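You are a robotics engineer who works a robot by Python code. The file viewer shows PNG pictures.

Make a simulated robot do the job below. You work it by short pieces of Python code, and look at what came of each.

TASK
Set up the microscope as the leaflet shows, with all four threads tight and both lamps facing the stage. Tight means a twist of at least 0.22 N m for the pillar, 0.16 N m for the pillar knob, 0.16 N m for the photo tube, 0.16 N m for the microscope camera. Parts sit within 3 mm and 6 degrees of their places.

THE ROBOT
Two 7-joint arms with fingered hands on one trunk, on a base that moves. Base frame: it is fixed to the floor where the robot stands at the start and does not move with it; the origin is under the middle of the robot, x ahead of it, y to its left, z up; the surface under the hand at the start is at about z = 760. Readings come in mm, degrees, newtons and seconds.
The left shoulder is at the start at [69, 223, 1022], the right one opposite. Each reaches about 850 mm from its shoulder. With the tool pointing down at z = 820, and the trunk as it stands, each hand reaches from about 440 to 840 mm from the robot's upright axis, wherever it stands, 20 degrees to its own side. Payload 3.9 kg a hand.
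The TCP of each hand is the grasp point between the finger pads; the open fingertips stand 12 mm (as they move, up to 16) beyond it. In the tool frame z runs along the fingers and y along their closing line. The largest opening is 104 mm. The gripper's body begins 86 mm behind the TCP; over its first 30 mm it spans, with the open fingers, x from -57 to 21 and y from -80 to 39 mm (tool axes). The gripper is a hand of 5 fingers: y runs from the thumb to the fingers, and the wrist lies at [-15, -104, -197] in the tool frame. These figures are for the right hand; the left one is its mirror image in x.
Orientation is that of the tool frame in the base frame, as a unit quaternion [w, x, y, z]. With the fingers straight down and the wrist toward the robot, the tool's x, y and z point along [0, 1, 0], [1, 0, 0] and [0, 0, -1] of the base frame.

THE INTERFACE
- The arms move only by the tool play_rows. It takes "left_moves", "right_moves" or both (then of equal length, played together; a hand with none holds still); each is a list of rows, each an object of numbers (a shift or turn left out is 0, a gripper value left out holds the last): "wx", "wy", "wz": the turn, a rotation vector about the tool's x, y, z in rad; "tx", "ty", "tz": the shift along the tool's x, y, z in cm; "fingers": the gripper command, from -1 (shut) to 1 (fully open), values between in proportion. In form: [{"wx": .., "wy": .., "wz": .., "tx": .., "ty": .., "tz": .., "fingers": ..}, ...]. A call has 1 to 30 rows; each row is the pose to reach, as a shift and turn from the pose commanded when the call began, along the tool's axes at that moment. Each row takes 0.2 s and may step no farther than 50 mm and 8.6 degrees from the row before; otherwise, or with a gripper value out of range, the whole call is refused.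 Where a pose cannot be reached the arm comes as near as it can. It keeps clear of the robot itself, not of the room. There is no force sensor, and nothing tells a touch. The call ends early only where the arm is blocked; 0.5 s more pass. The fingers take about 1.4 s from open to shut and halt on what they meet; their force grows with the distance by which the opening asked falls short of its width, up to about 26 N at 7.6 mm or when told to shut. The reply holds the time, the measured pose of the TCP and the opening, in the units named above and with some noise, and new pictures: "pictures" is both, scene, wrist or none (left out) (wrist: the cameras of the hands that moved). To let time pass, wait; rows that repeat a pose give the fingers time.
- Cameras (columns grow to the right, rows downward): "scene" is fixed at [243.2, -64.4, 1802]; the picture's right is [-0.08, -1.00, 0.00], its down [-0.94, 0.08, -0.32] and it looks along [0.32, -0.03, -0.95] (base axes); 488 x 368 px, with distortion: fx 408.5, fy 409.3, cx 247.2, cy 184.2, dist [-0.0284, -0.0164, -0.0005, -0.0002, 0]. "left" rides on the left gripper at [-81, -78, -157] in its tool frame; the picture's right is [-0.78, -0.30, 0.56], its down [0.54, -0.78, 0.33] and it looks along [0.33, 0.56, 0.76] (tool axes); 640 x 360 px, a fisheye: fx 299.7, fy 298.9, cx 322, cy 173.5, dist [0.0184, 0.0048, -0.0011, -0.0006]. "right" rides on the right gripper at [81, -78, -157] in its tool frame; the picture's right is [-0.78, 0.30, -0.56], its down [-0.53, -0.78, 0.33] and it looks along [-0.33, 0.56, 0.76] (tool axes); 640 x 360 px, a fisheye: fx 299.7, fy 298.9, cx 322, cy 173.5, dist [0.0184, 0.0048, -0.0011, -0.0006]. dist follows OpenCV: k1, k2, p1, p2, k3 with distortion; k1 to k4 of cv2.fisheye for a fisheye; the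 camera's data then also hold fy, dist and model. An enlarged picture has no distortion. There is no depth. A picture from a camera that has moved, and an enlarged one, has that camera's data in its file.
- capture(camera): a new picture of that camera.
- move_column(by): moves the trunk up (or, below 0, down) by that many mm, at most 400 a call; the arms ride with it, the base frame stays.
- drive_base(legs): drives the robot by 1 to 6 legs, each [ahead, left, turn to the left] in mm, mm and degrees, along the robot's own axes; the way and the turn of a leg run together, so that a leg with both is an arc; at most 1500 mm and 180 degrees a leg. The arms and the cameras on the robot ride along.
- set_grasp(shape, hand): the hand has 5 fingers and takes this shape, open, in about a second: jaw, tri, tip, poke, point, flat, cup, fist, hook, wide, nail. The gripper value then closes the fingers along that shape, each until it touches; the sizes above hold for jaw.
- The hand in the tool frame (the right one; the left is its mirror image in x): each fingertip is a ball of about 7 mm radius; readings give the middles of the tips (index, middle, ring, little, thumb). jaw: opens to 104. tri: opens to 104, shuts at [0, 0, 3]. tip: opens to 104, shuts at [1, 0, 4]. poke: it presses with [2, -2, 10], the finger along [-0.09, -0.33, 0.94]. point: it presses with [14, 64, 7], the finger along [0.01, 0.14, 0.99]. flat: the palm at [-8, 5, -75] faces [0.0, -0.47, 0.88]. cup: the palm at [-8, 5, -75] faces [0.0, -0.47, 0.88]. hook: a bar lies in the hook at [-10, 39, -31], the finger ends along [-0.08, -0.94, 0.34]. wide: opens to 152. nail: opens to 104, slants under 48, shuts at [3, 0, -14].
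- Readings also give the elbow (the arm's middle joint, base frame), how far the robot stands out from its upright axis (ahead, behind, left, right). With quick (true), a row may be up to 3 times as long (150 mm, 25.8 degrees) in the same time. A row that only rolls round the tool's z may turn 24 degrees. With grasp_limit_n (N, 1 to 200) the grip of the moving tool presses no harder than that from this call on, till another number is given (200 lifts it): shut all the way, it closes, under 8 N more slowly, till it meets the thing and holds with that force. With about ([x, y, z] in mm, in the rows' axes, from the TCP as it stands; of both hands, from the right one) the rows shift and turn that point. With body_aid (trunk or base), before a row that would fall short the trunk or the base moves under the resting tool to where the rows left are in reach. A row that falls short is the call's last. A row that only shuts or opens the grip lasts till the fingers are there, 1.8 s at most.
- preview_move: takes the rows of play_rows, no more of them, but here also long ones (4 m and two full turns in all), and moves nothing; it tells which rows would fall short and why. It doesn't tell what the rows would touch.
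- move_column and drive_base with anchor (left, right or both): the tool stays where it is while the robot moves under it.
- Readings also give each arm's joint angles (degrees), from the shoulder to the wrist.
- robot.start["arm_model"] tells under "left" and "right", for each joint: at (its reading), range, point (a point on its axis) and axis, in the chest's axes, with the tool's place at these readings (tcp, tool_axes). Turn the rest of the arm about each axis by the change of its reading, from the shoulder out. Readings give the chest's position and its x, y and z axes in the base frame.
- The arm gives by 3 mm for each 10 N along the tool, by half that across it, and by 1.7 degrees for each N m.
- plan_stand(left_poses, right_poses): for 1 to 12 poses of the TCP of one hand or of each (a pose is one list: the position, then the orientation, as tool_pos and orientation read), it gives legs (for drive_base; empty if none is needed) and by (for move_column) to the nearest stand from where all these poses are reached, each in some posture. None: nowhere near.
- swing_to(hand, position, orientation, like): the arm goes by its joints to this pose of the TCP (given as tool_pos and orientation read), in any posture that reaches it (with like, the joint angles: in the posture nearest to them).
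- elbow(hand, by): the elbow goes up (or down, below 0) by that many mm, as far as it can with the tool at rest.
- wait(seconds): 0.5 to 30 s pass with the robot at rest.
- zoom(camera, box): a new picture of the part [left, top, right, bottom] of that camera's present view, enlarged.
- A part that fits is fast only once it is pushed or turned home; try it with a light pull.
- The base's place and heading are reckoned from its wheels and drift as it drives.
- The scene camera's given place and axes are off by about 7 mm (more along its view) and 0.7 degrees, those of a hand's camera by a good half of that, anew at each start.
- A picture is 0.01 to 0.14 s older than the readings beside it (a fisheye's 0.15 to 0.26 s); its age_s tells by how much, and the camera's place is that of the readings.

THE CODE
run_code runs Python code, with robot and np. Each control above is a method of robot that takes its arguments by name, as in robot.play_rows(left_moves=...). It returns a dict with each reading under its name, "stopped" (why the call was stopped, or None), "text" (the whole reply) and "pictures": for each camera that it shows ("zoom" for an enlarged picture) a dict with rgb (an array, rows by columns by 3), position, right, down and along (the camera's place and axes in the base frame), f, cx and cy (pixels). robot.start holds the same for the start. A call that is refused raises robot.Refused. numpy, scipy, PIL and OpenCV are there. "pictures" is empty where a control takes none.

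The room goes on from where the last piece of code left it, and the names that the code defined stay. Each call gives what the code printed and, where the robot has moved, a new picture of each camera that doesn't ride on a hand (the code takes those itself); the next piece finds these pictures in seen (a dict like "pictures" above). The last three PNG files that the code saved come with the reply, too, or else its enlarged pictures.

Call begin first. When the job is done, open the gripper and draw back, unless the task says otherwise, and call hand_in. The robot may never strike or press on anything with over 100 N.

Request:
begin()

```text
The code runs in /workdir/runs/start0.
t: 0.0
left_tool_pos: [581.8, 136.9, 995.4]
left_orientation: [0.0, 0.706, 0.708, 0.0]
left_gripper_width: 103.8
left_shape: jaw
left_fingertips: [[-5.8, 58.4, 2.5], [11.3, 58.9, 3.3], [27.5, 60.3, -0.7], [43.7, 57.3, -18.7], [0.2, -58.8, 1.6]]
left_joint angles: [89.7, 21.8, -38.0, 97.3, 43.6, -115.4, 42.9]
left_elbow: [375.0, 334.5, 973.1]
right_tool_pos: [417.2, -294.8, 1076.2]
right_orientation: [0.0, 0.707, 0.707, 0.0]
right_gripper_width: 103.5
right_shape: jaw
right_fingertips: [[5.7, 57.8, 3.1], [-10.9, 59.8, 3.8], [-28.0, 58.7, -0.1], [-42.0, 57.0, -19.7], [0.8, -59.2, 1.2]]
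right_joint angles: [108.4, 61.5, -41.2, 118.0, -93.0, 115.3, -130.2]
right_elbow: [236.1, -506.1, 1055.8]
trunk travel left (down, up): [-150.0, 241.0]
robot x, y, heading: [-1.3, -0.2, -0.2]
stands out: [658.0, 432.0, 408.0, 585.0]
chest position: [32.3, -1.7, 1028.2]
chest axes: [[0.9781, 0.0002, -0.208], [0.0, 1.0, 0.001], [0.208, -0.0009, 0.9781]]
at 0 s; pictures: scene
```

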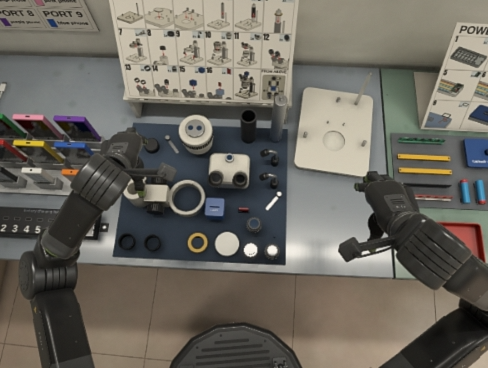

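```python
from PIL import Image
import json
def save(p,name):
    Image.fromarray(p['rgb']).save(name)
for i,b in enumerate([[110,0,300,110],[110,100,300,270],[270,60,400,190]]):
    r=robot.zoom(camera='scene',box=b)
    p=r['pictures']['zoom']; print(p['rgb'].shape,{k:v for k,v in p.items() if k!='rgb'})
    save(p,f'z{i}.png')
print(robot.start.keys())
print(robot.start['arm_model'])
```

```text
(372, 488, 3) {'position': array([ 243.2,  -64.4, 1802. ]), 'right': array([-0.0843, -0.9964,  0.    ]), 'down': array([-0.9442,  0.0799, -0.3194]), 'along': array([ 0.3183, -0.0269, -0.9476]), 'f': 1039.5, 'cx': 352.6, 'cy': 493.7, 'age_s': 0.062}
(372, 488, 3) {'position': array([ 243.2,  -64.4, 1802. ]), 'right': array([-0.0843, -0.9964,  0.    ]), 'down': array([-0.9442,  0.0799, -0.3194]), 'along': array([ 0.3183, -0.0269, -0.9476]), 'f': 892.5, 'cx': 336.6, 'cy': 184.3, 'age_s': 0.062}
(372, 488, 3) {'position': array([ 243.2,  -64.4, 1802. ]), 'right': array([-0.0843, -0.9964,  0.    ]), 'down': array([-0.9442,  0.0799, -0.3194]), 'along': array([ 0.3183, -0.0269, -0.9476]), 'f': 1163.7, 'cx': -8.0, 'cy': 355.6, 'age_s': 0.062}
dict_keys(['stopped', 'text', 't', 'left_tool_pos', 'left_orientation', 'left_gripper_width', 'left_shape', 'left_fingertips', 'left_joint angles', 'left_elbow', 'right_tool_pos', 'right_orientation', 'right_gripper_width', 'right_shape', 'right_fingertips', 'right_joint angles', 'right_elbow', 'trunk travel left (down, up)', 'robot x, y, heading', 'stands out', 'chest position', 'chest axes', 'pictures', 'arm_model'])
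{'left': {'at': [89.69, 21.8, -38.01, 97.28, 43.64, -115.35, 42.86], 'range': [[-66.0, 170.0], [-23.0, 147.0], [-147.0, 147.0], [2.0, 144.0], [-164.0, 164.0], [-115.0, 115.0], [-172.0, 172.0]], 'point': [[37.6, 154.5, 0.1], [37.6, 224.0, 0.1], [128.9, 260.5, -0.3], [346.5, 334.2, 14.8], [376.3, 280.8, 92.3], [399.2, 154.6, 253.1], [440.7, 154.6, 217.0]], 'axis': [[-0.0002, -1.0, 0.0009], [0.0031, 0.0009, 1.0], [-0.9286, -0.3712, 0.0033], [0.2905, -0.7322, -0.616], [-0.1116, 0.6134, -0.7818], [-0.4456, -0.7341, -0.5124], [-0.7549, 0.0005, 0.6558]], 'slides': [False, False, False, False, False, False, False], 'tcp': [542.4, 139.4, 82.0], 'tool_axes': [[-0.0007, 1.0, -0.0015], [0.9781, 0.001, 0.2083], [0.2083, -0.0014, -0.9781]]}, 'right': {'at': [108.42, 61.5, -41.21, 118.05, -93.04, 115.25, -130.24], 'range': [[-66.0, 170.0], [-23.0, 147.0], [-147.0, 147.0], [2.0, 144.0], [-164.0, 164.0], [-115.0, 115.0], [-172.0, 172.0]], 'point': [[37.6, -152.6, 0.4], [37.5, -222.1, 0.5], [82.0, -308.4, 15.5], [191.9, -503.6, 68.4], [208.7, -449.3, 149.2], [221.1, -307.1, 297.3], [262.7, -307.2, 261.3]], 'axis': [[-0.0002, -1.0, 0.0009], [0.3181, -0.0009, -0.948], [0.4523, -0.8787, 0.1526], [-0.8364, -0.3585, 0.4147], [0.0606, 0.6914, 0.7199], [-0.4996, 0.6454, -0.5777], [0.7557, -0.0013, -0.655]], 'slides': [False, False, False, False, False, False, False], 'tcp': [364.6, -292.4, 126.2], 'tool_axes': [[0.0005, 1.0, -0.0014], [0.9778, -0.0002, 0.2093], [0.2093, -0.0015, -0.9778]]}}
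at 0 s; pictures: z0.png, z1.png, z2.png
```

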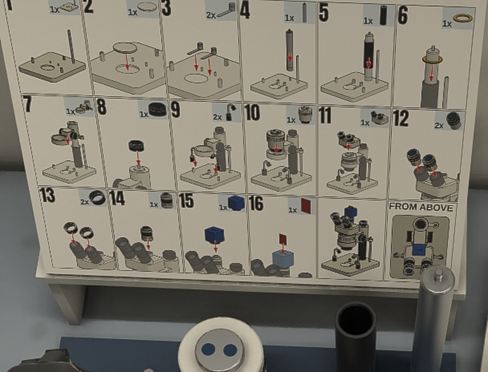

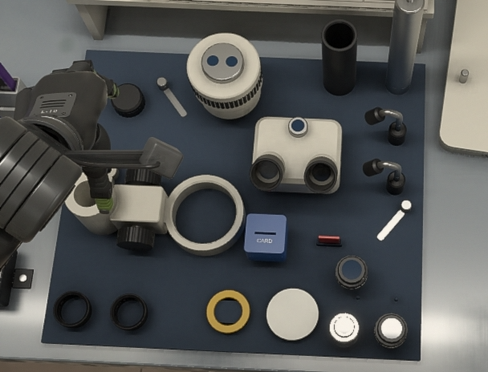

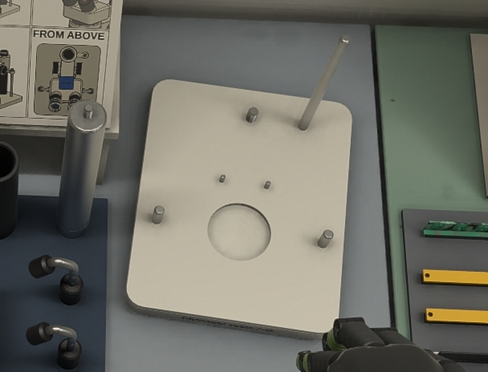

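```python
def zs(cam,boxes,name,cols=2,scale=1):
    ims=[];ps=[]
    for b in boxes:
        p=robot.zoom(camera=cam,box=b)['pictures']['zoom']; ims.append(p['rgb']); ps.append(p)
    h=max(i.shape[0] for i in ims); w=max(i.shape[1] for i in ims)
    rows=(len(ims)+cols-1)//cols
    M=np.zeros((rows*h,cols*w,3),np.uint8)
    for k,i in enumerate(ims):
        M[(k//cols)*h:(k//cols)*h+i.shape[0],(k%cols)*w:(k%cols)*w+i.shape[1]]=i
    im=Image.fromarray(M)
    if scale!=1: im=im.resize((int(im.width*scale),int(im.height*scale)),Image.LANCZOS)
    im.save(name)
    return ps
zs('scene',[[110,0,175,48],[170,0,235,48],[228,0,293,48],[113,28,178,76],[170,28,235,76],[228,28,293,76]],'a.png',cols=3,scale=1.3)
zs('scene',[[116,58,181,106],[170,58,235,106],[228,58,293,106]],'b.png',cols=3,scale=1.3)
```

```text
at 0 s; pictures: a.png, b.png
```

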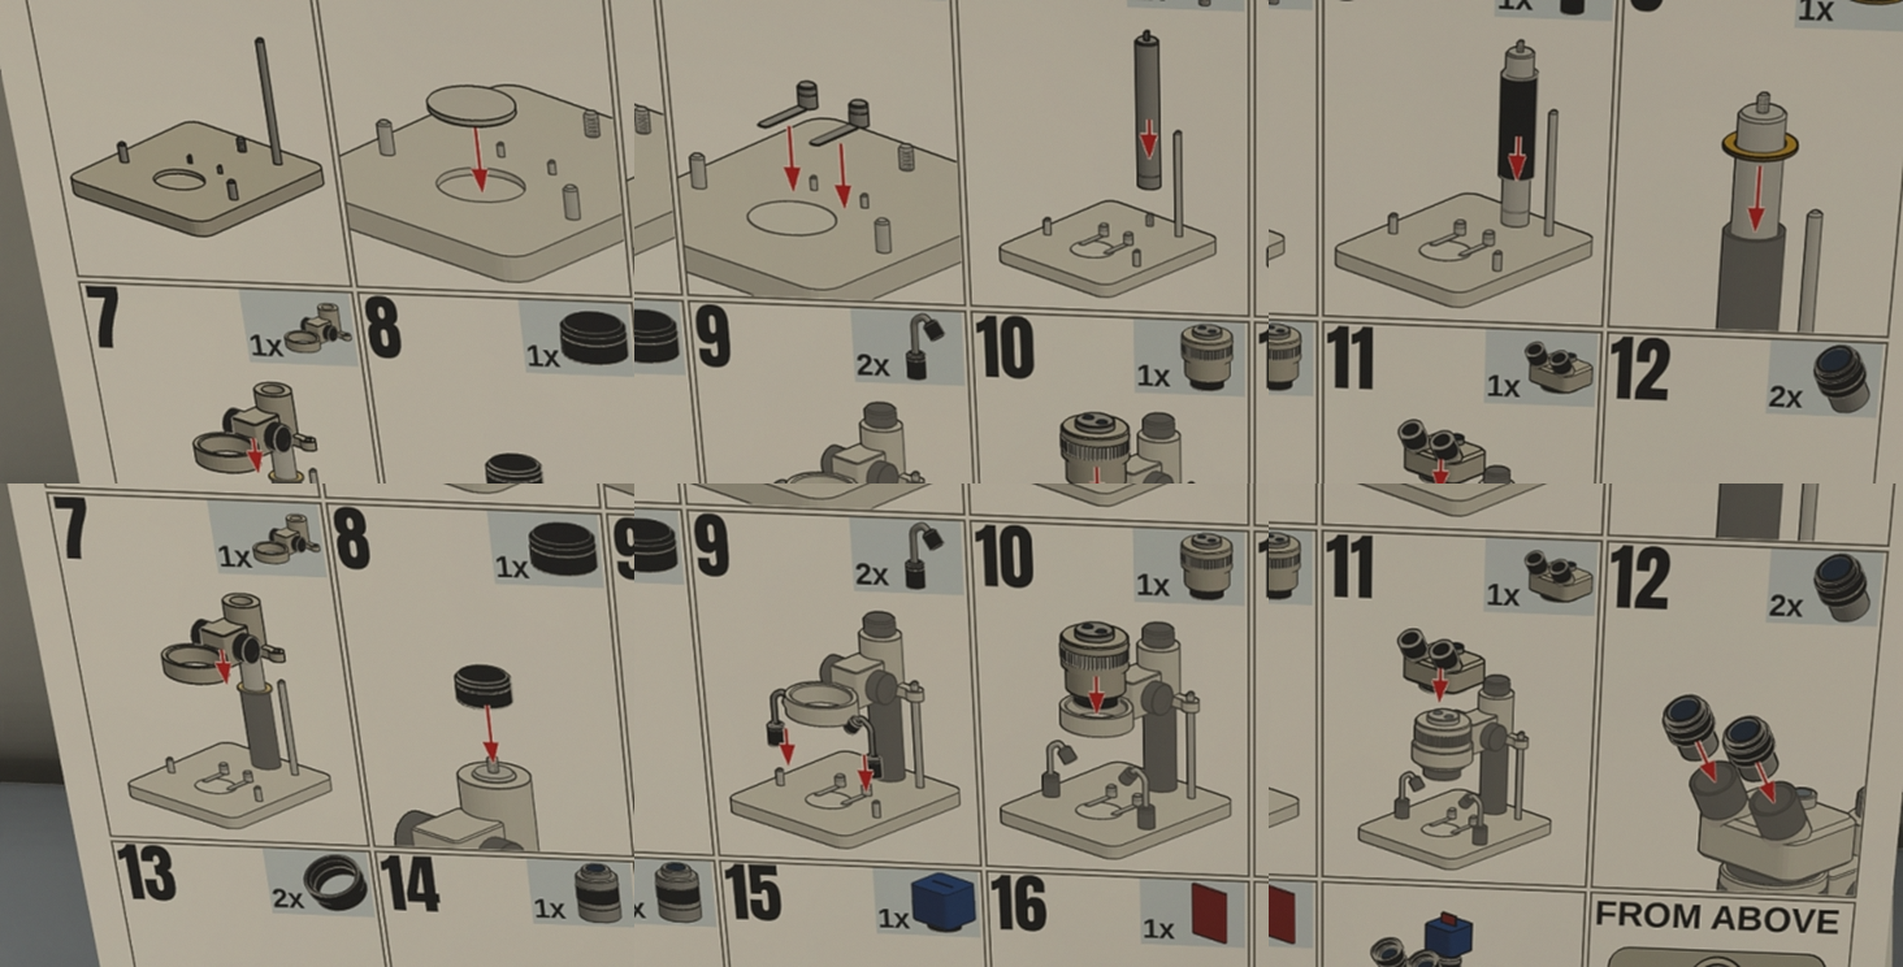

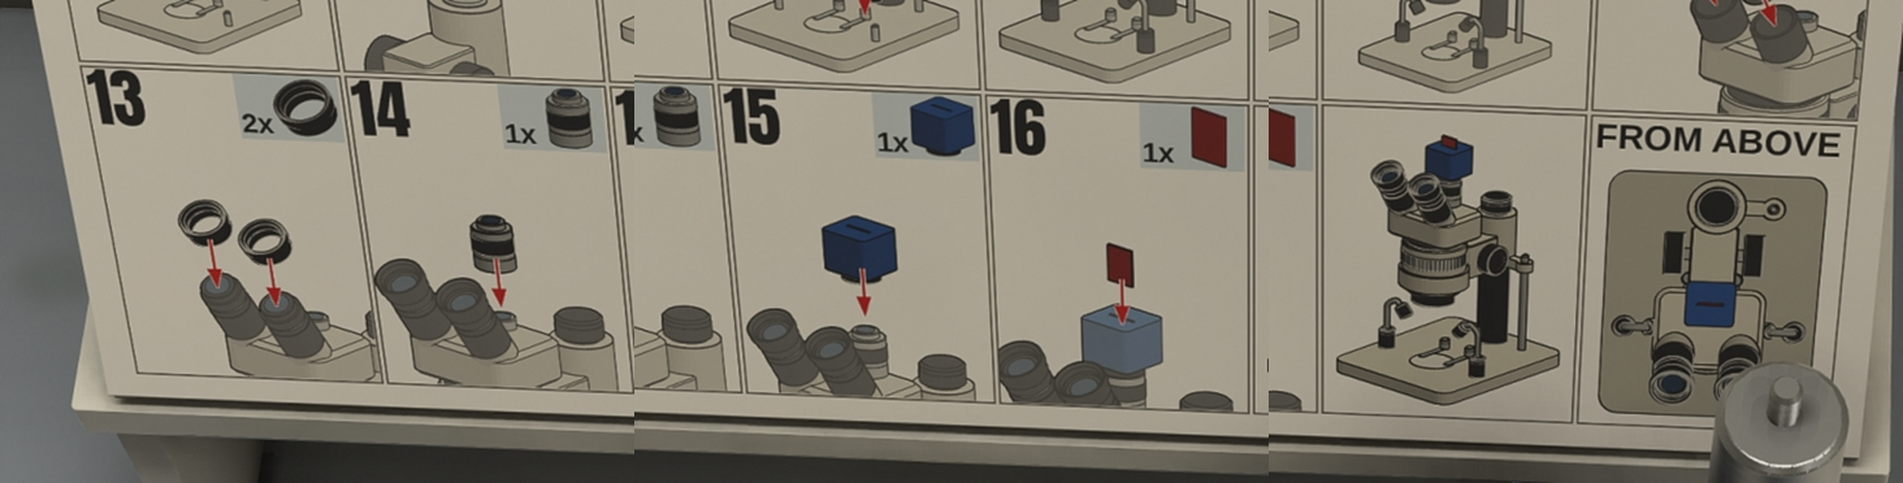

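```python
zs('scene',[[130,110,210,170],[170,105,250,165],[225,85,305,145],[130,170,210,230],[190,145,270,205],[230,140,310,200]],'a.png',cols=3,scale=1.3)
zs('scene',[[105,215,185,275],[170,205,250,265],[220,205,300,265],[295,70,385,135],[290,120,380,180],[195,185,275,245]],'b.png',cols=3,scale=1.3)
l=robot.capture(camera='left')['pictures']['left']; r=robot.capture(camera='right')['pictures']['right']
print({k:v for k,v in l.items() if k!='rgb'})
Image.fromarray(np.vstack([l['rgb'],r['rgb']])).resize((960,1080)).save('c.png')
```

```text
{'position': array([ 504.2,   56.3, 1151.8]), 'right': array([-0.2971, -0.7759, -0.5565]), 'down': array([-0.7782,  0.5344, -0.3297]), 'along': array([ 0.5533,  0.3352, -0.7626]), 'f': 299.7, 'cx': 322.0, 'cy': 173.5, 'fy': 298.9, 'dist': array([ 0.0184,  0.0048, -0.0011, -0.0006]), 'model': 'fisheye', 'age_s': 0.21}
at 0 s; pictures: a.png, b.png, c.png
```

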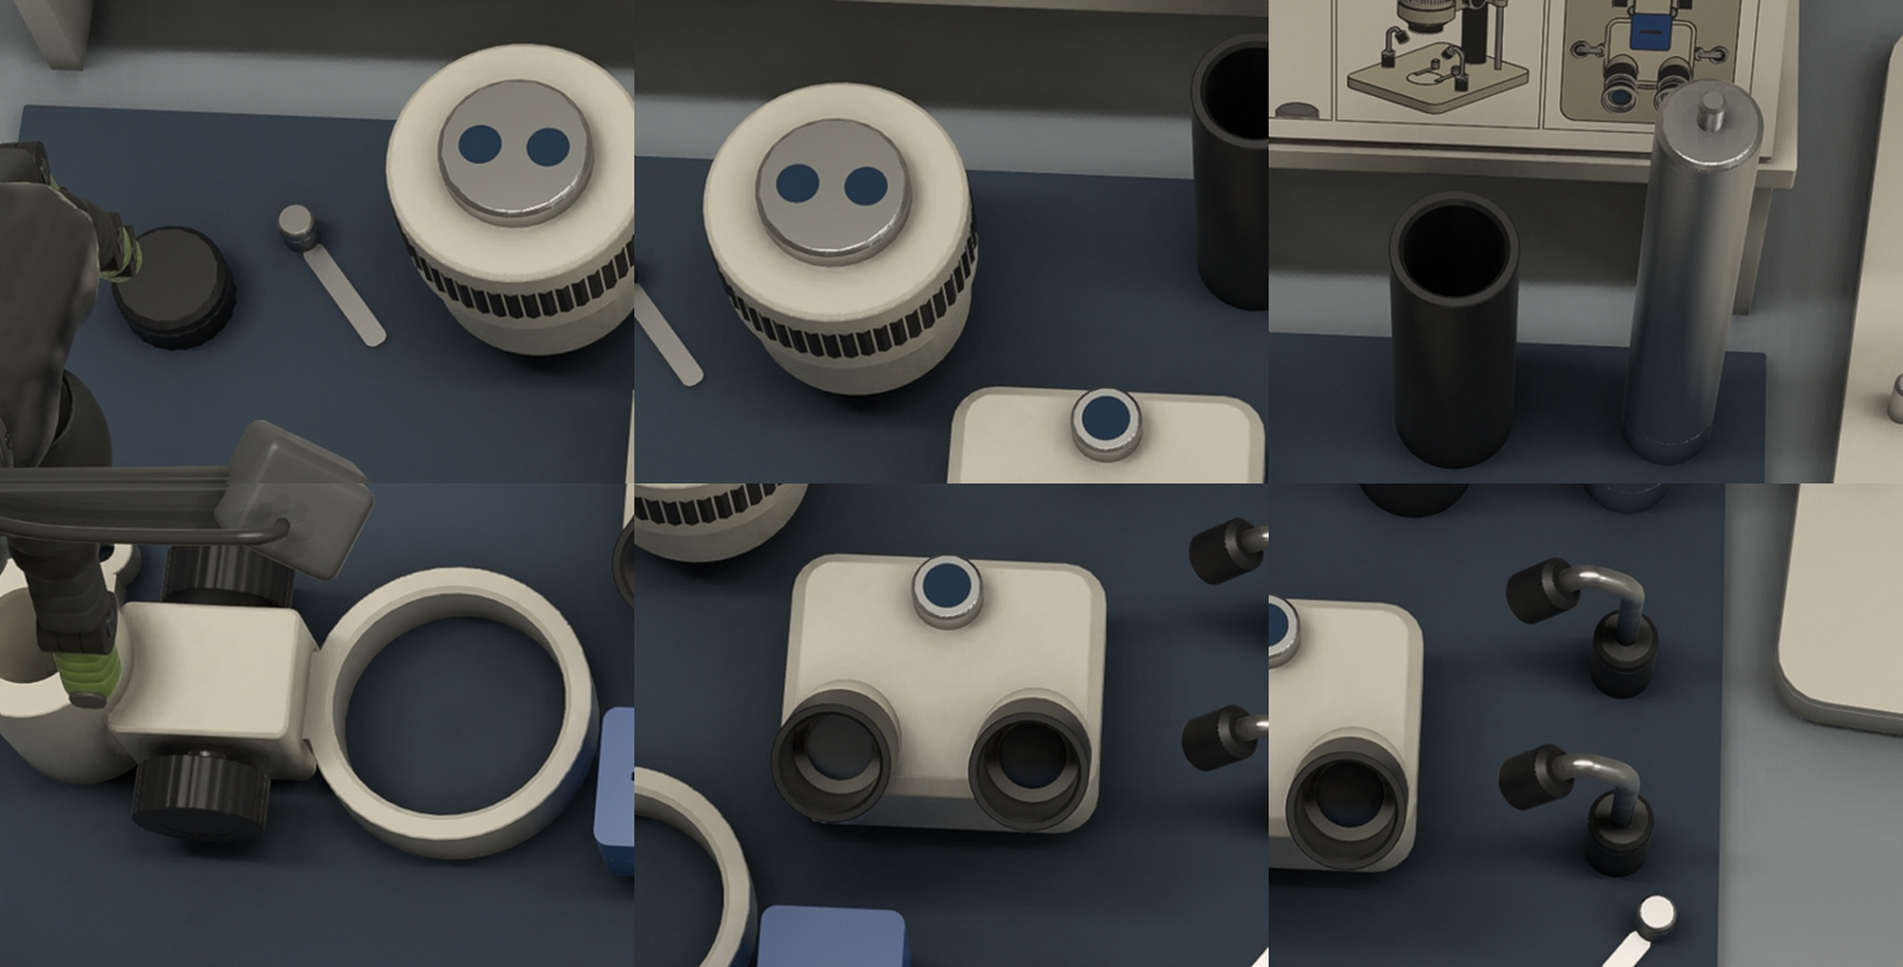

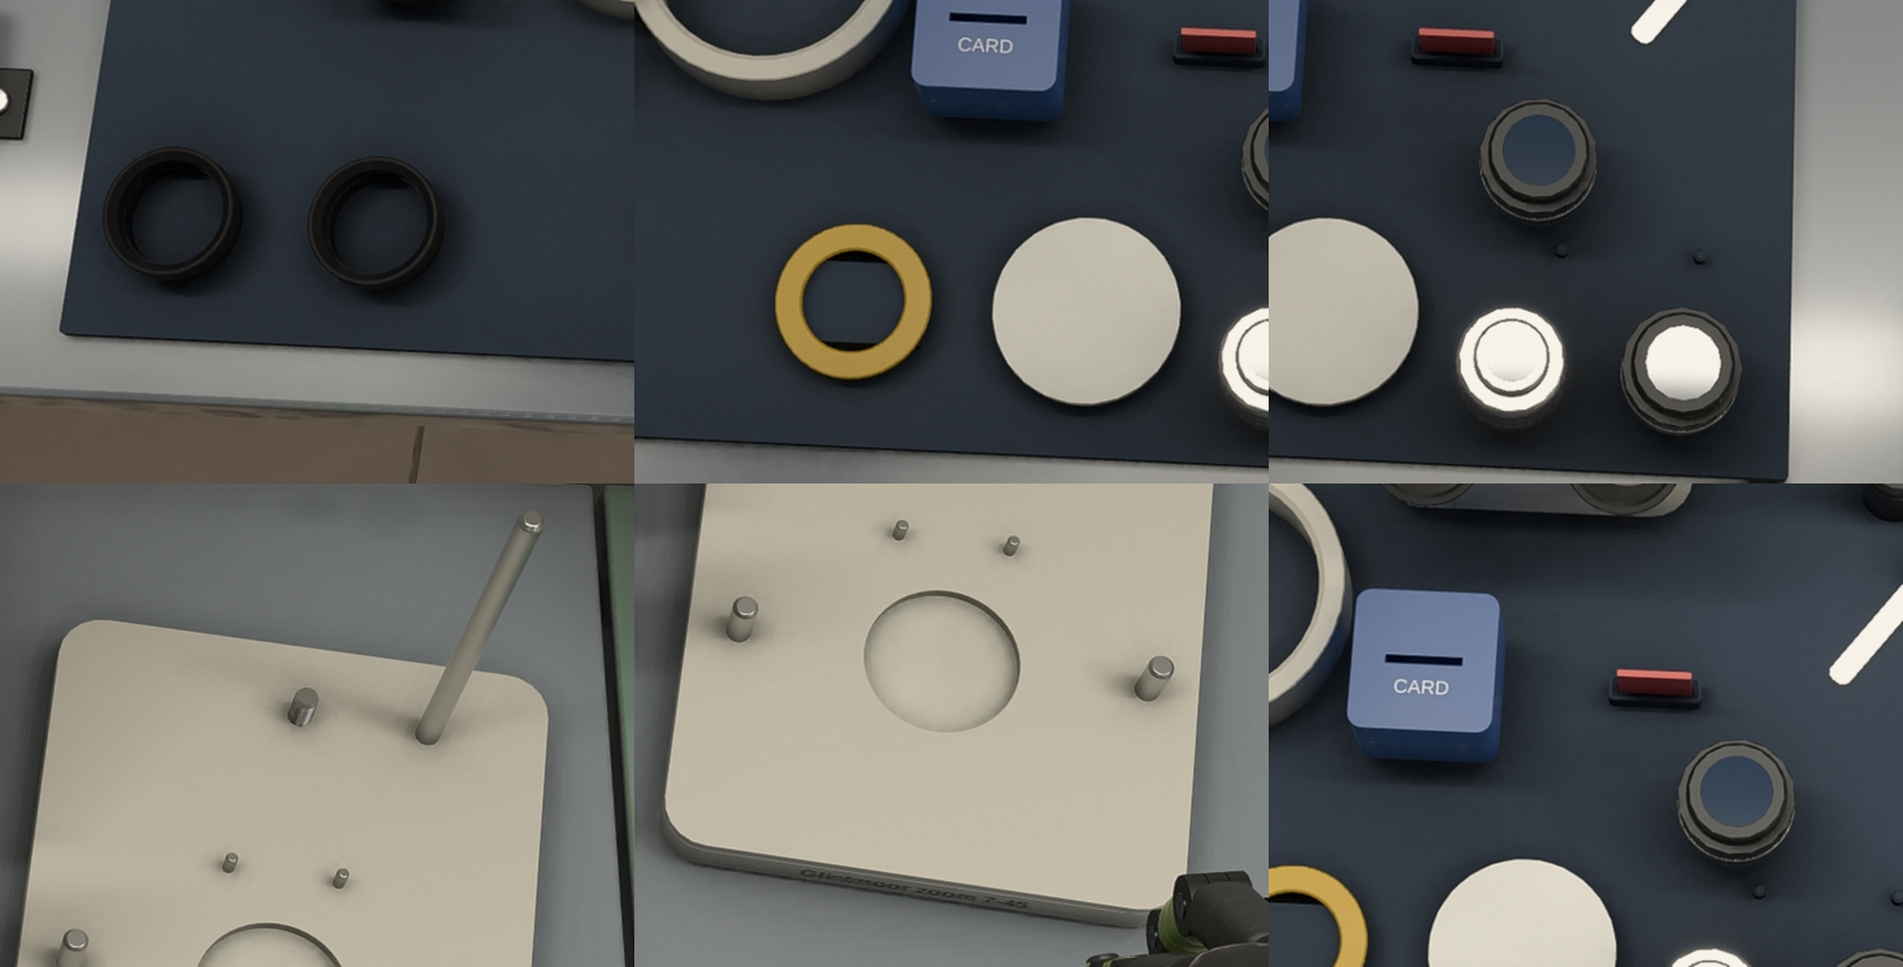

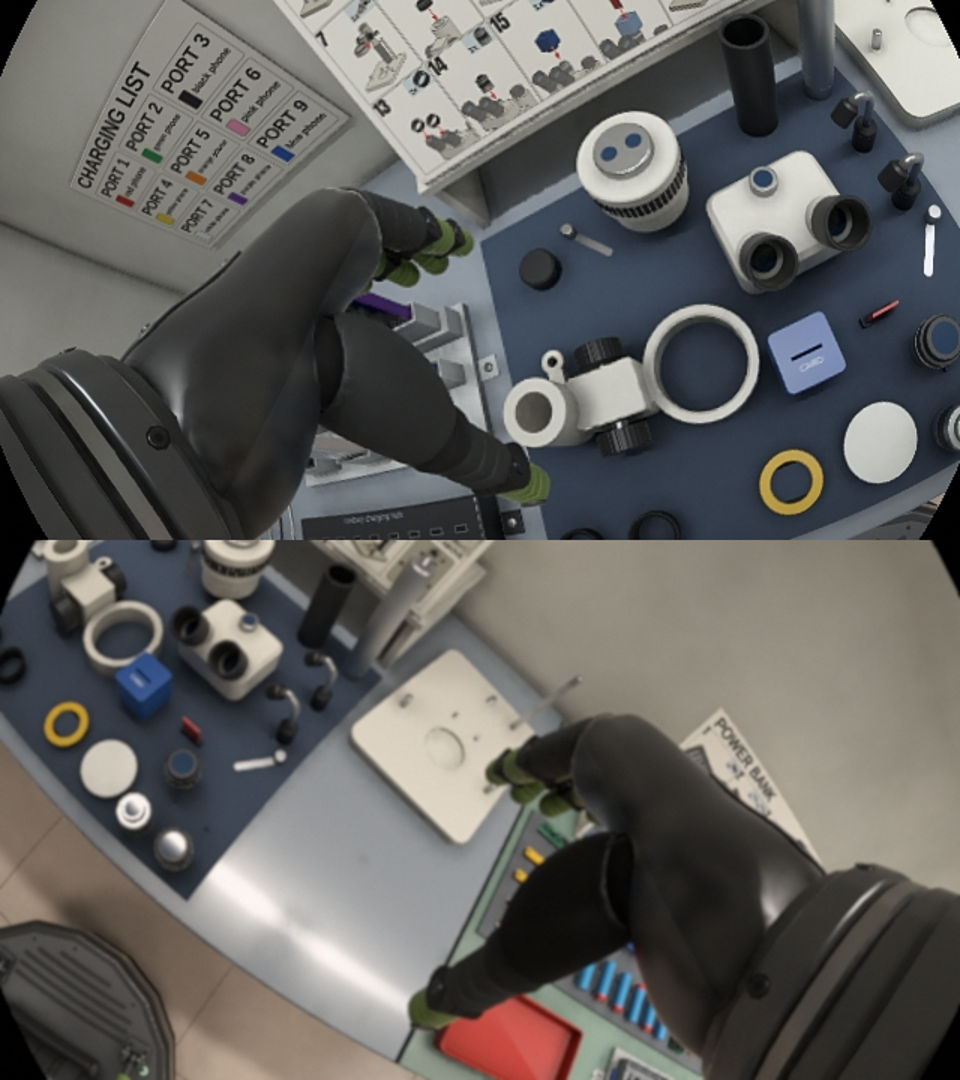

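```python
import time, cv2
from scipy.spatial.transform import Rotation as Rot
from scipy.optimize import least_squares
np.set_printoptions(precision=2,suppress=True,linewidth=160)
def q2R(q): return Rot.from_quat([q[1],q[2],q[3],q[0]]).as_matrix()
def R2q(R):
    q=Rot.from_matrix(R).as_quat(); return [float(q[3]),float(q[0]),float(q[1]),float(q[2])]
rs=[]
for i in range(6):
    t=time.time(); r=robot.capture(camera='left'); 
    p=r['pictures']['left']
    print(round(time.time()-t,2),r.get('t'),r.get('left_tool_pos'),r.get('left_orientation'),p['position'],p['along'])
print(r.keys()); print(r['text'])
r=robot.wait(seconds=0.5); print(r['text'])
S=robot.start['pictures']['scene']; print({k:v for k,v in S.items() if k!='rgb'})
def ray0(p,uv):
    u,v=uv; fy=p.get('fy',p['f'])
    if 'dist' in p and p['dist'] is not None:
        K=np.array([[p['f'],0,p['cx']],[0,fy,p['cy']],[0,0,1.]])
        if p.get('model')=='fisheye': x=cv2.fisheye.undistortPoints(np.array([[[u,v]]],float),K,np.array(p['dist'],float))[0,0]
        else: x=cv2.undistortPoints(np.array([[[u,v]]],float),K,np.array(p['dist'],float))[0,0]
    else: x=[(u-p['cx'])/p['f'],(v-p['cy'])/fy]
    d=p['right']*x[0]+p['down']*x[1]+p['along']
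    return p['position'],d/np.linalg.norm(d)
def onz0(p,uv,z):
    o,d=ray0(p,uv); return o+d*(z-o[2])/d[2]
for n,uv,z in [('plate',(227,243),765),('washer',(198,242),765),('recess',(334,140),780),('stud',(337,102),780),('rod',(355,105),780),('pillar',(276,136),762),('sleeve',(248,136),762),('zoom',(198,143),762),('knob',(152,146),770),('cup1',(127,241),770),('cup2',(153,243),770),('ring',(186,198),780),('cam',(214,210),780),('eyep1',(254,225),790),('eyep2',(272,251),790),('tube',(251,250),790),('head',(229,172),790),('edge',(340,277),760)]:
    print(n,onz0(S,uv,z))
```

```text
2.1 None None None [ 504.2   56.3 1151.8] [ 0.55  0.34 -0.76]
3.52 None None None [ 504.2   56.3 1151.8] [ 0.55  0.34 -0.76]
1.92 None None None [ 504.2   56.3 1151.8] [ 0.55  0.34 -0.76]
1.95 None None None [ 504.2   56.3 1151.8] [ 0.55  0.34 -0.76]
1.93 None None None [ 504.2   56.3 1151.8] [ 0.55  0.34 -0.76]
1.99 None None None [ 504.2   56.3 1151.8] [ 0.55  0.34 -0.76]
dict_keys(['stopped', 'text', 'taken', 'pictures'])
taken
t: 0.5
left_tool_pos: [581.9, 137.2, 995.2]
left_orientation: [-0.002, 0.706, 0.708, 0.0]
left_gripper_width: 103.8
left_shape: jaw
left_fingertips: [[-5.8, 58.4, 2.5], [11.3, 58.9, 3.3], [27.5, 60.3, -0.7], [43.7, 57.3, -18.7], [0.2, -58.8, 1.6]]
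left_joint angles: [89.7, 21.8, -38.0, 97.2, 43.6, -115.4, 42.8]
left_elbow: [375.0, 334.5, 973.1]
right_tool_pos: [417.4, -294.7, 1076.0]
right_orientation: [-0.001, 0.707, 0.707, 0.0]
right_gripper_width: 103.5
right_shape: jaw
right_fingertips: [[5.7, 57.8, 3.1], [-10.9, 59.8, 3.8], [-28.0, 58.7, -0.1], [-42.0, 57.0, -19.7], [0.8, -59.2, 1.2]]
right_joint angles: [108.4, 61.5, -41.2, 118.0, -93.0, 115.2, -130.3]
right_elbow: [236.1, -506.1, 1055.8]
trunk travel left (down, up): [-150.0, 241.0]
robot x, y, heading: [-1.3, -0.2, -0.2]
stands out: [658.0, 432.0, 408.0, 585.0]
chest position: [32.3, -1.7, 1028.2]
chest axes: [[0.9781, 0.0002, -0.208], [0.0, 1.0, 0.001], [0.208, -0.0009, 0.9781]]
{'position': array([ 243.2,  -64.4, 1802. ]), 'right': array([-0.08, -1.  ,  0.  ]), 'down': array([-0.94,  0.08, -0.32]), 'along': array([ 0.32, -0.03, -0.95]), 'f': 408.5, 'cx': 247.2, 'cy': 184.2, 'fy': 409.3, 'dist': array([-0.03, -0.02, -0.  , -0.  ,  0.  ]), 'model': 'radial', 'age_s': 0.062}
plate [438.08 -29.02 765.  ]
washer [446.85  44.79 765.  ]
recess [ 693.68 -341.57  780.  ]
stud [ 809.89 -368.23  780.  ]
rod [ 796.21 -417.76  780.  ]
pillar [ 727.31 -186.23  762.  ]
sleeve [ 733.9  -108.13  762.  ]
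zoom [724.38  32.31 762.  ]
knob [722.48 158.49 770.  ]
cup1 [463.39 225.14 770.  ]
cup2 [452.8  158.78 770.  ]
ring [562.12  69.08 780.  ]
cam [523.7   -1.94 780.  ]
eyep1 [ 473.33 -101.11  790.  ]
eyep2 [ 404.04 -139.72  790.  ]
tube [410.93 -88.03 790.  ]
head [620.99 -48.1  790.  ]
edge [ 329.21 -305.3   760.  ]
at 1 s; pictures: scene
```

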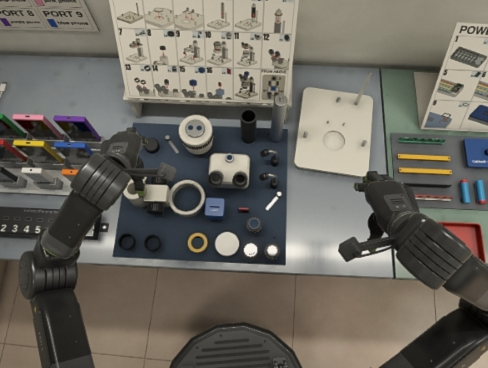

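```python
np.set_printoptions(precision=4,suppress=True,linewidth=160)
t=time.time()
l=robot.capture(camera='left')['pictures']['left']; print({k:v for k,v in l.items() if k!='rgb'})
a=robot.zoom(camera='left',box=[320,180,520,300])['pictures']['zoom']; print(a['rgb'].shape,{k:v for k,v in a.items() if k!='rgb'})
r=robot.capture(camera='right')['pictures']['right']; print({k:v for k,v in r.items() if k!='rgb'})
b=robot.zoom(camera='right',box=[220,70,400,200])['pictures']['zoom']; print(b['rgb'].shape,{k:v for k,v in b.items() if k!='rgb'})
print(time.time()-t)
save(a,'a.png'); save(b,'b.png')
r=robot.preview_move(left_moves=[{'tz':-5}]); print(r)
import os; print(os.cpu_count(), cv2.__version__)
```

```text
{'position': array([ 504.6,   56.4, 1151.6]), 'right': array([-0.2976, -0.7753, -0.5571]), 'down': array([-0.7788,  0.5347, -0.3281]), 'along': array([ 0.5522,  0.3362, -0.763 ]), 'f': 299.7, 'cx': 322.0, 'cy': 173.5, 'fy': 298.9, 'dist': array([ 0.0184,  0.0048, -0.0011, -0.0006]), 'model': 'fisheye', 'age_s': 0.187}
(640, 640, 3) {'position': array([ 504.6,   56.4, 1151.6]), 'right': array([-0.2976, -0.7753, -0.5571]), 'down': array([-0.7788,  0.5347, -0.3281]), 'along': array([ 0.5522,  0.3362, -0.763 ]), 'f': 769.7, 'cx': 5.4, 'cy': 108.2, 'age_s': 0.187}
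{'position': array([ 339.5, -214.3, 1232.1]), 'right': array([ 0.297 , -0.7772,  0.5547]), 'down': array([-0.7775, -0.5341, -0.332 ]), 'along': array([ 0.5543, -0.3327, -0.7629]), 'f': 299.7, 'cx': 322.0, 'cy': 173.5, 'fy': 298.9, 'dist': array([ 0.0184,  0.0048, -0.0011, -0.0006]), 'model': 'fisheye', 'age_s': 0.19}
(640, 640, 3) {'position': array([ 339.5, -214.3, 1232.1]), 'right': array([ 0.297 , -0.7772,  0.5547]), 'down': array([-0.7775, -0.5341, -0.332 ]), 'along': array([ 0.5543, -0.3327, -0.7629]), 'f': 993.4, 'cx': 365.1, 'cy': 460.1, 'age_s': 0.19}
8.69960904121399
{'stopped': None, 'text': 'every row is in reach\nleft fingertips at the last pose, as now bent (base frame): [[639.0, 133.0, 1043.0], [640.0, 150.0, 1042.0], [641.0, 167.0, 1046.0], [638.0, 182.0, 1065.0], [522.0, 138.0, 1044.0]]', 'every row is in reach': '', 'left fingertips at the last pose, as now bent (base frame)': [[639.0, 133.0, 1043.0], [640.0, 150.0, 1042.0], [641.0, 167.0, 1046.0], [638.0, 182.0, 1065.0], [522.0, 138.0, 1044.0]], 'pictures': {}}
2 4.12.0
at 1 s; pictures: scene, a.png, b.png
```

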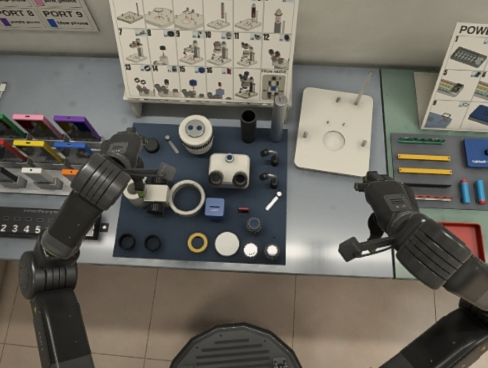

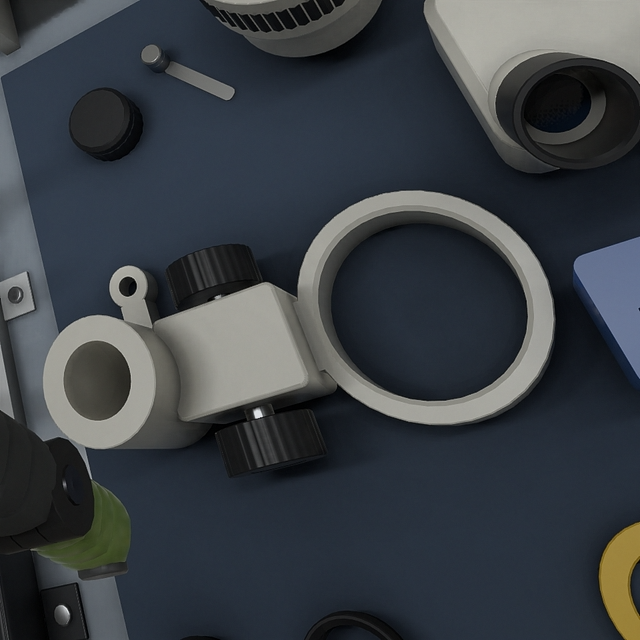

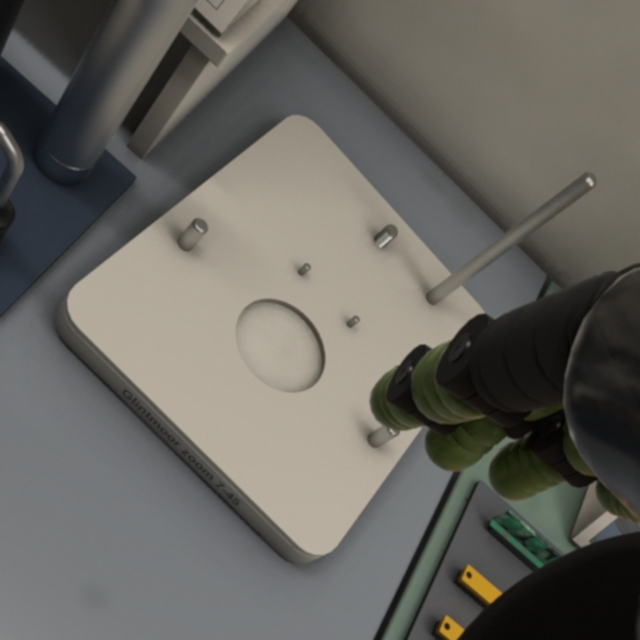

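```python
lib=r'''
import numpy as np, cv2, time, pickle
from PIL import Image, ImageDraw
from scipy.spatial.transform import Rotation as Rot
from scipy.optimize import least_squares
from scipy.ndimage import map_coordinates, gaussian_filter
A=lambda *a: np.array(a[0] if len(a)==1 else a,float)
def unit(v): v=np.asarray(v,float); return v/np.linalg.norm(v)
def q2R(q): return Rot.from_quat([q[1],q[2],q[3],q[0]]).as_matrix()
def R2q(R):
    q=Rot.from_matrix(R).as_quat(); return [float(q[3]),float(q[0]),float(q[1]),float(q[2])]
def rv(v): return Rot.from_rotvec(np.asarray(v,float)).as_matrix()
def lg(R): return Rot.from_matrix(R).as_rotvec()
def Rx(d): return rv([np.radians(d),0,0])
def Ry(d): return rv([0,np.radians(d),0])
def Rz(d): return rv([0,0,np.radians(d)])
RD=np.array([[0,1,0],[1,0,0],[0,0,-1.]])
def down(yaw=0,pitch=0,roll=0):
    # pitch>0: fingers lean forward (away from the wrist); roll about the closing line
    return Rz(yaw)@Ry(-pitch)@Rx(roll)@RD
def upd(r):
    if 'left_tool_pos' in r: ST['r']=r
    return r
def meas(h,r=None):
    r=r or ST['r']; return A(r[h+'_tool_pos']),q2R(r[h+'_orientation'])
def sync(h,n=1):
    ps=[];Rs=[]
    for i in range(n):
        if i: upd(robot.wait(seconds=0.5))
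        p,R=meas(h); ps.append(p); Rs.append(R)
    CMD[h]=(np.mean(ps,0),Rot.from_matrix(Rs).mean().as_matrix())
def err(h):
    p,R=meas(h); c,C=CMD[h]; return p-c,np.degrees(lg(R@C.T))
def show(h):
    r=ST['r']; p,R=meas(h); e,w=err(h)
    print(h,'pos',p.round(1),'err',e.round(1),'rot',w.round(2),'w',r[h+'_gripper_width'],'J',r[h+'_joint angles'])
def mkrow(c,C,p,R,f=None):
    t=C.T@(p-c)/10; w=lg(C.T@R)
    d=dict(tx=float(t[0]),ty=float(t[1]),tz=float(t[2]),wx=float(w[0]),wy=float(w[1]),wz=float(w[2]))
    if f is not None: d['fingers']=float(f)
    return d
class Stop(Exception): pass
def play(h,poses,soft=False,**kw):
    # poses: list of (p,R,f)
    for i in range(0,len(poses),30):
        ch=poses[i:i+30]; c,C=CMD[h]
        r=upd(robot.play_rows(**{h+'_moves':[mkrow(c,C,*x) for x in ch]},**kw))
        CMD[h]=(A(ch[-1][0]),ch[-1][1].copy())
        if r['stopped'] or 'short' in r['text']:
            print('STOPPED',r['stopped']); print(r['text'][:600]); show(h)
            if not soft: raise Stop(str(r['stopped']))
            return r
    return r
def path(p0,R0,p1,R1,step=30,ang=6,f=None,about=None):
    a=np.zeros(3) if about is None else A(about)
    q0=p0+R0@a; q1=p1+R1@a
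    w=lg(R1@R0.T); n=int(max(1,np.ceil(max(np.linalg.norm(p1-p0),np.linalg.norm(q1-q0))/step-1e-6),np.ceil(np.degrees(np.linalg.norm(w))/ang-1e-6)))
    out=[]
    for k in range(1,n+1):
        R=rv(w*k/n)@R0; out.append((q0+(q1-q0)*k/n-R@a,R,f))
    return out
def prev(h,poses,quiet=False):
    c,C=CMD[h]
    if len(poses)>30: poses=[poses[int(round(i))] for i in np.linspace(0,len(poses)-1,30)]
    r=robot.preview_move(**{h+'_moves':[mkrow(c,C,x[0],x[1]) for x in poses]})
    ok=r['text'].startswith('every row is in reach')
    if not ok and not quiet: print('PREVIEW:',r['text'][:700])
    return ok
def go(h,p=None,R=None,f=None,step=30,ang=6,check=True,about=None,quiet=False,**kw):
    c,C=CMD[h]; p=c if p is None else A(p); R=C if R is None else R
    ps=path(c,C,p,R,step,ang,f,about)
    if check and not prev(h,ps): raise Stop('preview')
    r=play(h,ps,**kw)
    if not quiet: show(h)
    return r
def via(h,wps,step=30,ang=6,check=True,**kw):
    c,C=CMD[h]; ps=[]
    for w in wps:
        p=A(w[0]); R=C if w[1] is None else w[1]
        ps+=path(c,C,p,R,step,ang); c,C=p,R
    if check and not prev(h,ps): raise Stop('preview')
    r=play(h,ps,**kw); show(h); return r
def rel(h,d,**kw): return go(h,CMD[h][0]+A(d),**kw)
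def fw(w,mx=104): return float(np.clip(2*w/mx-1,-1,1))
def grip(h,f,n=1,**kw):
    c,C=CMD[h]; r=play(h,[(c,C,f)]*n,**kw); print(h,'width',r[h+'_gripper_width'],'tips',r[h+'_fingertips']); return r
def wait(s=0.5): return upd(robot.wait(seconds=s))
# ---------- vision
def fixpic(p):
    Rg=np.array([p['right'],p['down'],p['along']]).T; U,_,V=np.linalg.svd(Rg); Rg=U@V
    p['Rg']=Rg; p['og']=A(p['position']); d=CAL[p['cam']]
    p['R']=Rg@rv(d[3:6]); p['o']=p['og']+Rg@d[:3]
    if p['cam']=='scene' and 'Wfix' in ST:
        Rw,tw=ST['Wfix']; p['R']=Rw@p['R']; p['o']=Rw@p['o']+tw
    return p
def cap(cam):
    p=dict(robot.capture(camera=cam)['pictures'][cam]); p['cam']=cam; return fixpic(p)
def zoom(cam,box):
    p=dict(robot.zoom(camera=cam,box=[int(round(b)) for b in box])['pictures']['zoom']); p['cam']=cam; return fixpic(p)
def projc(p,X):
    if p.get('model')=='fisheye':
        r=np.hypot(X[...,0],X[...,1])+1e-12; th=np.arctan2(r,X[...,2]); k=p['dist']
        td=th*(1+k[0]*th**2+k[1]*th**4+k[2]*th**6+k[3]*th**8); x=X[...,0]*td/r; y=X[...,1]*td/r
    else:
        x=X[...,0]/X[...,2]; y=X[...,1]/X[...,2]
        if p.get('dist') is not None:
            k=p['dist']; r2=x*x+y*y; s=1+k[0]*r2+k[1]*r2*r2+k[4]*r2**3
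            x,y=x*s+2*k[2]*x*y+k[3]*(r2+2*x*x),y*s+k[2]*(r2+2*y*y)+2*k[3]*x*y
    return np.stack([x*p['f']+p['cx'],y*p.get('fy',p['f'])+p['cy']],-1)
def proj(p,P): return projc(p,(np.asarray(P,float)-p['o'])@p['R'])
def rayc(p,uv):
    uv=np.asarray(uv,float); sh=uv.shape; u=uv.reshape(-1,1,2); fy=p.get('fy',p['f'])
    K=np.array([[p['f'],0,p['cx']],[0,fy,p['cy']],[0,0,1.]])
    if p.get('model')=='fisheye': x=cv2.fisheye.undistortPoints(u,K,A(p['dist']))[:,0]
    elif p.get('dist') is not None: x=cv2.undistortPoints(u,K,A(p['dist']))[:,0]
    else: x=(u[:,0]-[p['cx'],p['cy']])/[p['f'],fy]
    d=np.c_[x,np.ones(len(x))]; d/=np.linalg.norm(d,axis=1)[:,None]
    return d.reshape(sh[:-1]+(3,))
def ray(p,uv): return rayc(p,uv)@p['R'].T
def onz(p,uv,z):
    d=ray(p,uv); return p['o']+d*((z-p['o'][2])/d[...,2])[...,None]
def tri(obs,verbose=True):
    M=np.zeros((3,3)); b=np.zeros(3)
    for p,uv in obs:
        d=ray(p,uv); Q=np.eye(3)-np.outer(d,d); M+=Q; b+=Q@p['o']
    X=np.linalg.solve(M,b)
    if verbose: print('tri',X.round(1),'miss',[round(float(np.linalg.norm(np.cross(X-p['o'],ray(p,uv)))),2) for p,uv in obs])
    return X
MNT={}
for _h,_s in (('left',-1),('right',1)):
    MNT[_h]=A(81*_s,-78,-157)
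def campose(cam):
    if cam=='scene': return dict(ST['scene'])
    p,R=meas(cam); q=dict(ST['fish']); q['o']=p+R@MNT[cam]; q['R']=R@MR[cam]; return q
def look(cam,P,rad):
    # enlarged picture of a ball of radius rad about P
    q=campose(cam); P=A(P); uv=proj(q,P); dist=np.linalg.norm(P-q['o']); s=q['f']*rad/dist
    W,H=(488,368) if cam=='scene' else (640,360)
    sx=s*(1.32 if cam=='scene' else 1)
    b=[max(0,uv[0]-sx),max(0,uv[1]-s),min(W,uv[0]+sx),min(H,uv[1]+s)]
    if b[2]-b[0]<8 or b[3]-b[1]<8: raise Stop('not in view %s'%uv)
    return zoom(cam,b)
def aim(h,P,dist,R,off=(0,0)):
    # TCP position so that P is dist ahead of the camera (off: tangent offsets right, down)
    return A(P)-R@(MR[h]@unit([off[0],off[1],1])*dist+MNT[h])
def basis(n):
    n=unit(n); a=np.cross(n,[1,0,0]) if abs(n[0])<0.9 else np.cross(n,[0,1,0]); a=unit(a); b=np.cross(a,n); return b,a
def circ(c,r,n=(0,0,1),a0=0,a1=360,N=72):
    a,b=basis(n); t=np.radians(np.linspace(a0,a1,N))[:,None]; return A(c)+r*(np.cos(t)*a+np.sin(t)*b)
def draw(p,curves=(),pts=(),scale=1,gamma=1,grid=0):
    a=p['rgb']
    if gamma!=1: a=(255*(a/255.)**gamma).astype(np.uint8)
    if scale!=1: a=cv2.resize(a,None,fx=scale,fy=scale,interpolation=cv2.INTER_CUBIC)
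    a=np.ascontiguousarray(a).copy(); cols=[(255,0,0),(0,255,0),(0,160,255),(255,255,0),(255,0,255),(0,255,255)]
    S=lambda uv:(np.asarray(uv)+0.5)*scale-0.5
    if grid:
        for g in range(0,max(p['rgb'].shape),grid):
            s=int(S(g))
            for g2 in range(0,max(p['rgb'].shape),grid): cv2.drawMarker(a,(s,int(S(g2))),(0,255,255),cv2.MARKER_CROSS,5,1)
            cv2.putText(a,str(g),(s+2,10),0,0.35,(0,255,255),1); cv2.putText(a,str(g),(0,s-2),0,0.35,(0,255,255),1)
    for i,c in enumerate(curves):
        if callable(c): c=c(p)
        uv=np.clip(S(proj(p,c)),-5000,5000)
        for u in uv: cv2.circle(a,(int(round(u[0]*16)),int(round(u[1]*16))),12,cols[i%6],-1,cv2.LINE_AA,4)
    for i,c in enumerate(pts):
        u=S(proj(p,c) if len(c)==3 else c); cv2.drawMarker(a,(int(round(u[0])),int(round(u[1]))),cols[i%6],cv2.MARKER_CROSS,11,1)
    return a
def mosaic(ims,name='a.png',cols=3):
    ims=[i['rgb'] if isinstance(i,dict) else i for i in ims]; cols=min(cols,len(ims))
    h=max(i.shape[0] for i in ims); w=max(i.shape[1] for i in ims); rows=(len(ims)+cols-1)//cols
    M=np.zeros((rows*h,cols*w,3),np.uint8)
    for k,i in enumerate(ims): M[(k//cols)*h:(k//cols)*h+i.shape[0],(k%cols)*w:(k%cols)*w+i.shape[1]]=i
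    Image.fromarray(M).save(name)
'''
open('lib.py','w').write(lib)
ST={};CMD={};CAL={c:np.zeros(6) for c in ('left','right','scene')};MR={}
exec(lib)
r=wait()
for h in ('left','right'):
    p=cap(h); MR[h]=meas(h)[1].T@p['R']; print(MR[h], meas(h)[1].T@(p['o']-meas(h)[0]))
ST['fish']={k:p[k] for k in ('f','fy','cx','cy','dist','model')}
ST['scene']=cap('scene')
r=upd(robot.move_column(by=120)); print(r['text'])
```

```text
[[-0.7761  0.5361  0.3322]
 [-0.2982 -0.7761  0.5557]
 [ 0.5557  0.3322  0.7622]] [ -80.1377  -78.0701 -156.4077]
[[-0.7765 -0.5343 -0.3339]
 [ 0.2961 -0.7773  0.5552]
 [-0.5562  0.3322  0.7618]] [  80.6208  -78.0208 -155.9759]
t: 3.1
left_tool_pos: [583.1, 137.4, 1113.9]
left_orientation: [-0.003, 0.707, 0.708, -0.002]
left_gripper_width: 103.8
left_shape: jaw
left_fingertips: [[-5.8, 58.4, 2.5], [11.3, 58.9, 3.3], [27.5, 60.3, -0.7], [43.7, 57.3, -18.7], [0.2, -58.8, 1.6]]
left_joint angles: [78.0, 15.3, -32.4, 87.2, 33.1, -112.0, 32.8]
left_elbow: [336.0, 298.8, 1089.2]
right_tool_pos: [418.3, -294.8, 1193.4]
right_orientation: [0.0, 0.707, 0.707, 0.001]
right_gripper_width: 103.5
right_shape: jaw
right_fingertips: [[5.7, 57.8, 3.1], [-10.9, 59.8, 3.8], [-28.0, 58.7, -0.1], [-42.0, 57.0, -19.7], [0.8, -59.2, 1.2]]
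right_joint angles: [95.7, 58.5, -42.8, 113.1, -100.2, 111.7, -134.6]
right_elbow: [206.5, -495.2, 1177.0]
trunk travel left (down, up): [-270.0, 121.0]
robot x, y, heading: [-1.3, -0.2, -0.2]
stands out: [659.0, 383.0, 372.0, 576.0]
chest position: [-12.1, -1.9, 1156.8]
chest axes: [[0.9985, 0.0001, -0.0556], [0.0, 1.0, 0.0011], [0.0556, -0.0011, 0.9985]]
at 3 s; pictures: scene
```

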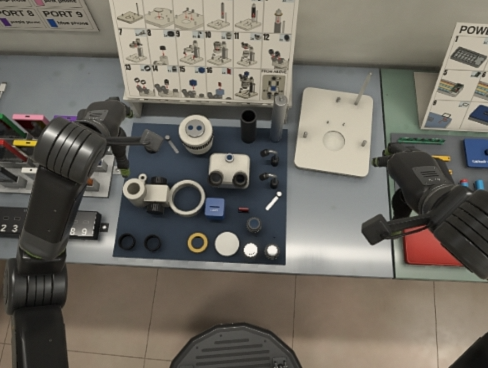

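```python
L=[];
for i in range(6):
    r=wait(); p=cap('left'); L.append(p)
    pp,R=meas('left'); print(pp, (R.T@(p['o']-pp)).round(2), np.degrees(lg(p['R']@L[0]['R'].T)).round(2), np.degrees(lg(R@RD.T)).round(2), p['o'])
pr=cap('right'); ps=cap('scene')
mosaic([draw(p,scale=1.5,grid=50),draw(pr,scale=1.5,grid=50),draw(ps,scale=1.5,grid=50)],cols=2)
pl=p
```

```text
[ 583.   136.3 1115.6] [ -81.88  -77.67 -157.29] [0. 0. 0.] [0.08 0.24 0.  ] [ 506.    54.2 1273.1]
[ 582.9  136.3 1115.8] [ -81.78  -77.67 -157.29] [ 0.   -0.01  0.  ] [0.08 0.24 0.  ] [ 505.9   54.3 1273.3]
[ 582.9  136.4 1115.9] [ -81.88  -77.67 -157.19] [ 0.   -0.01  0.01] [0.08 0.24 0.  ] [ 505.9   54.3 1273.3]
[ 582.9  136.3 1115.9] [ -81.78  -77.67 -157.19] [ 0.01 -0.01  0.  ] [0.08 0.24 0.  ] [ 505.9   54.3 1273.3]
[ 582.9  136.3 1115.9] [ -81.88  -77.67 -157.29] [ 0.01 -0.01  0.  ] [0.08 0.24 0.  ] [ 505.9   54.2 1273.4]
[ 582.9  136.3 1115.9] [ -81.88  -77.67 -157.29] [ 0.   -0.01  0.01] [0.08 0.24 0.  ] [ 505.9   54.2 1273.4]
at 6 s; pictures: scene, a.png
```

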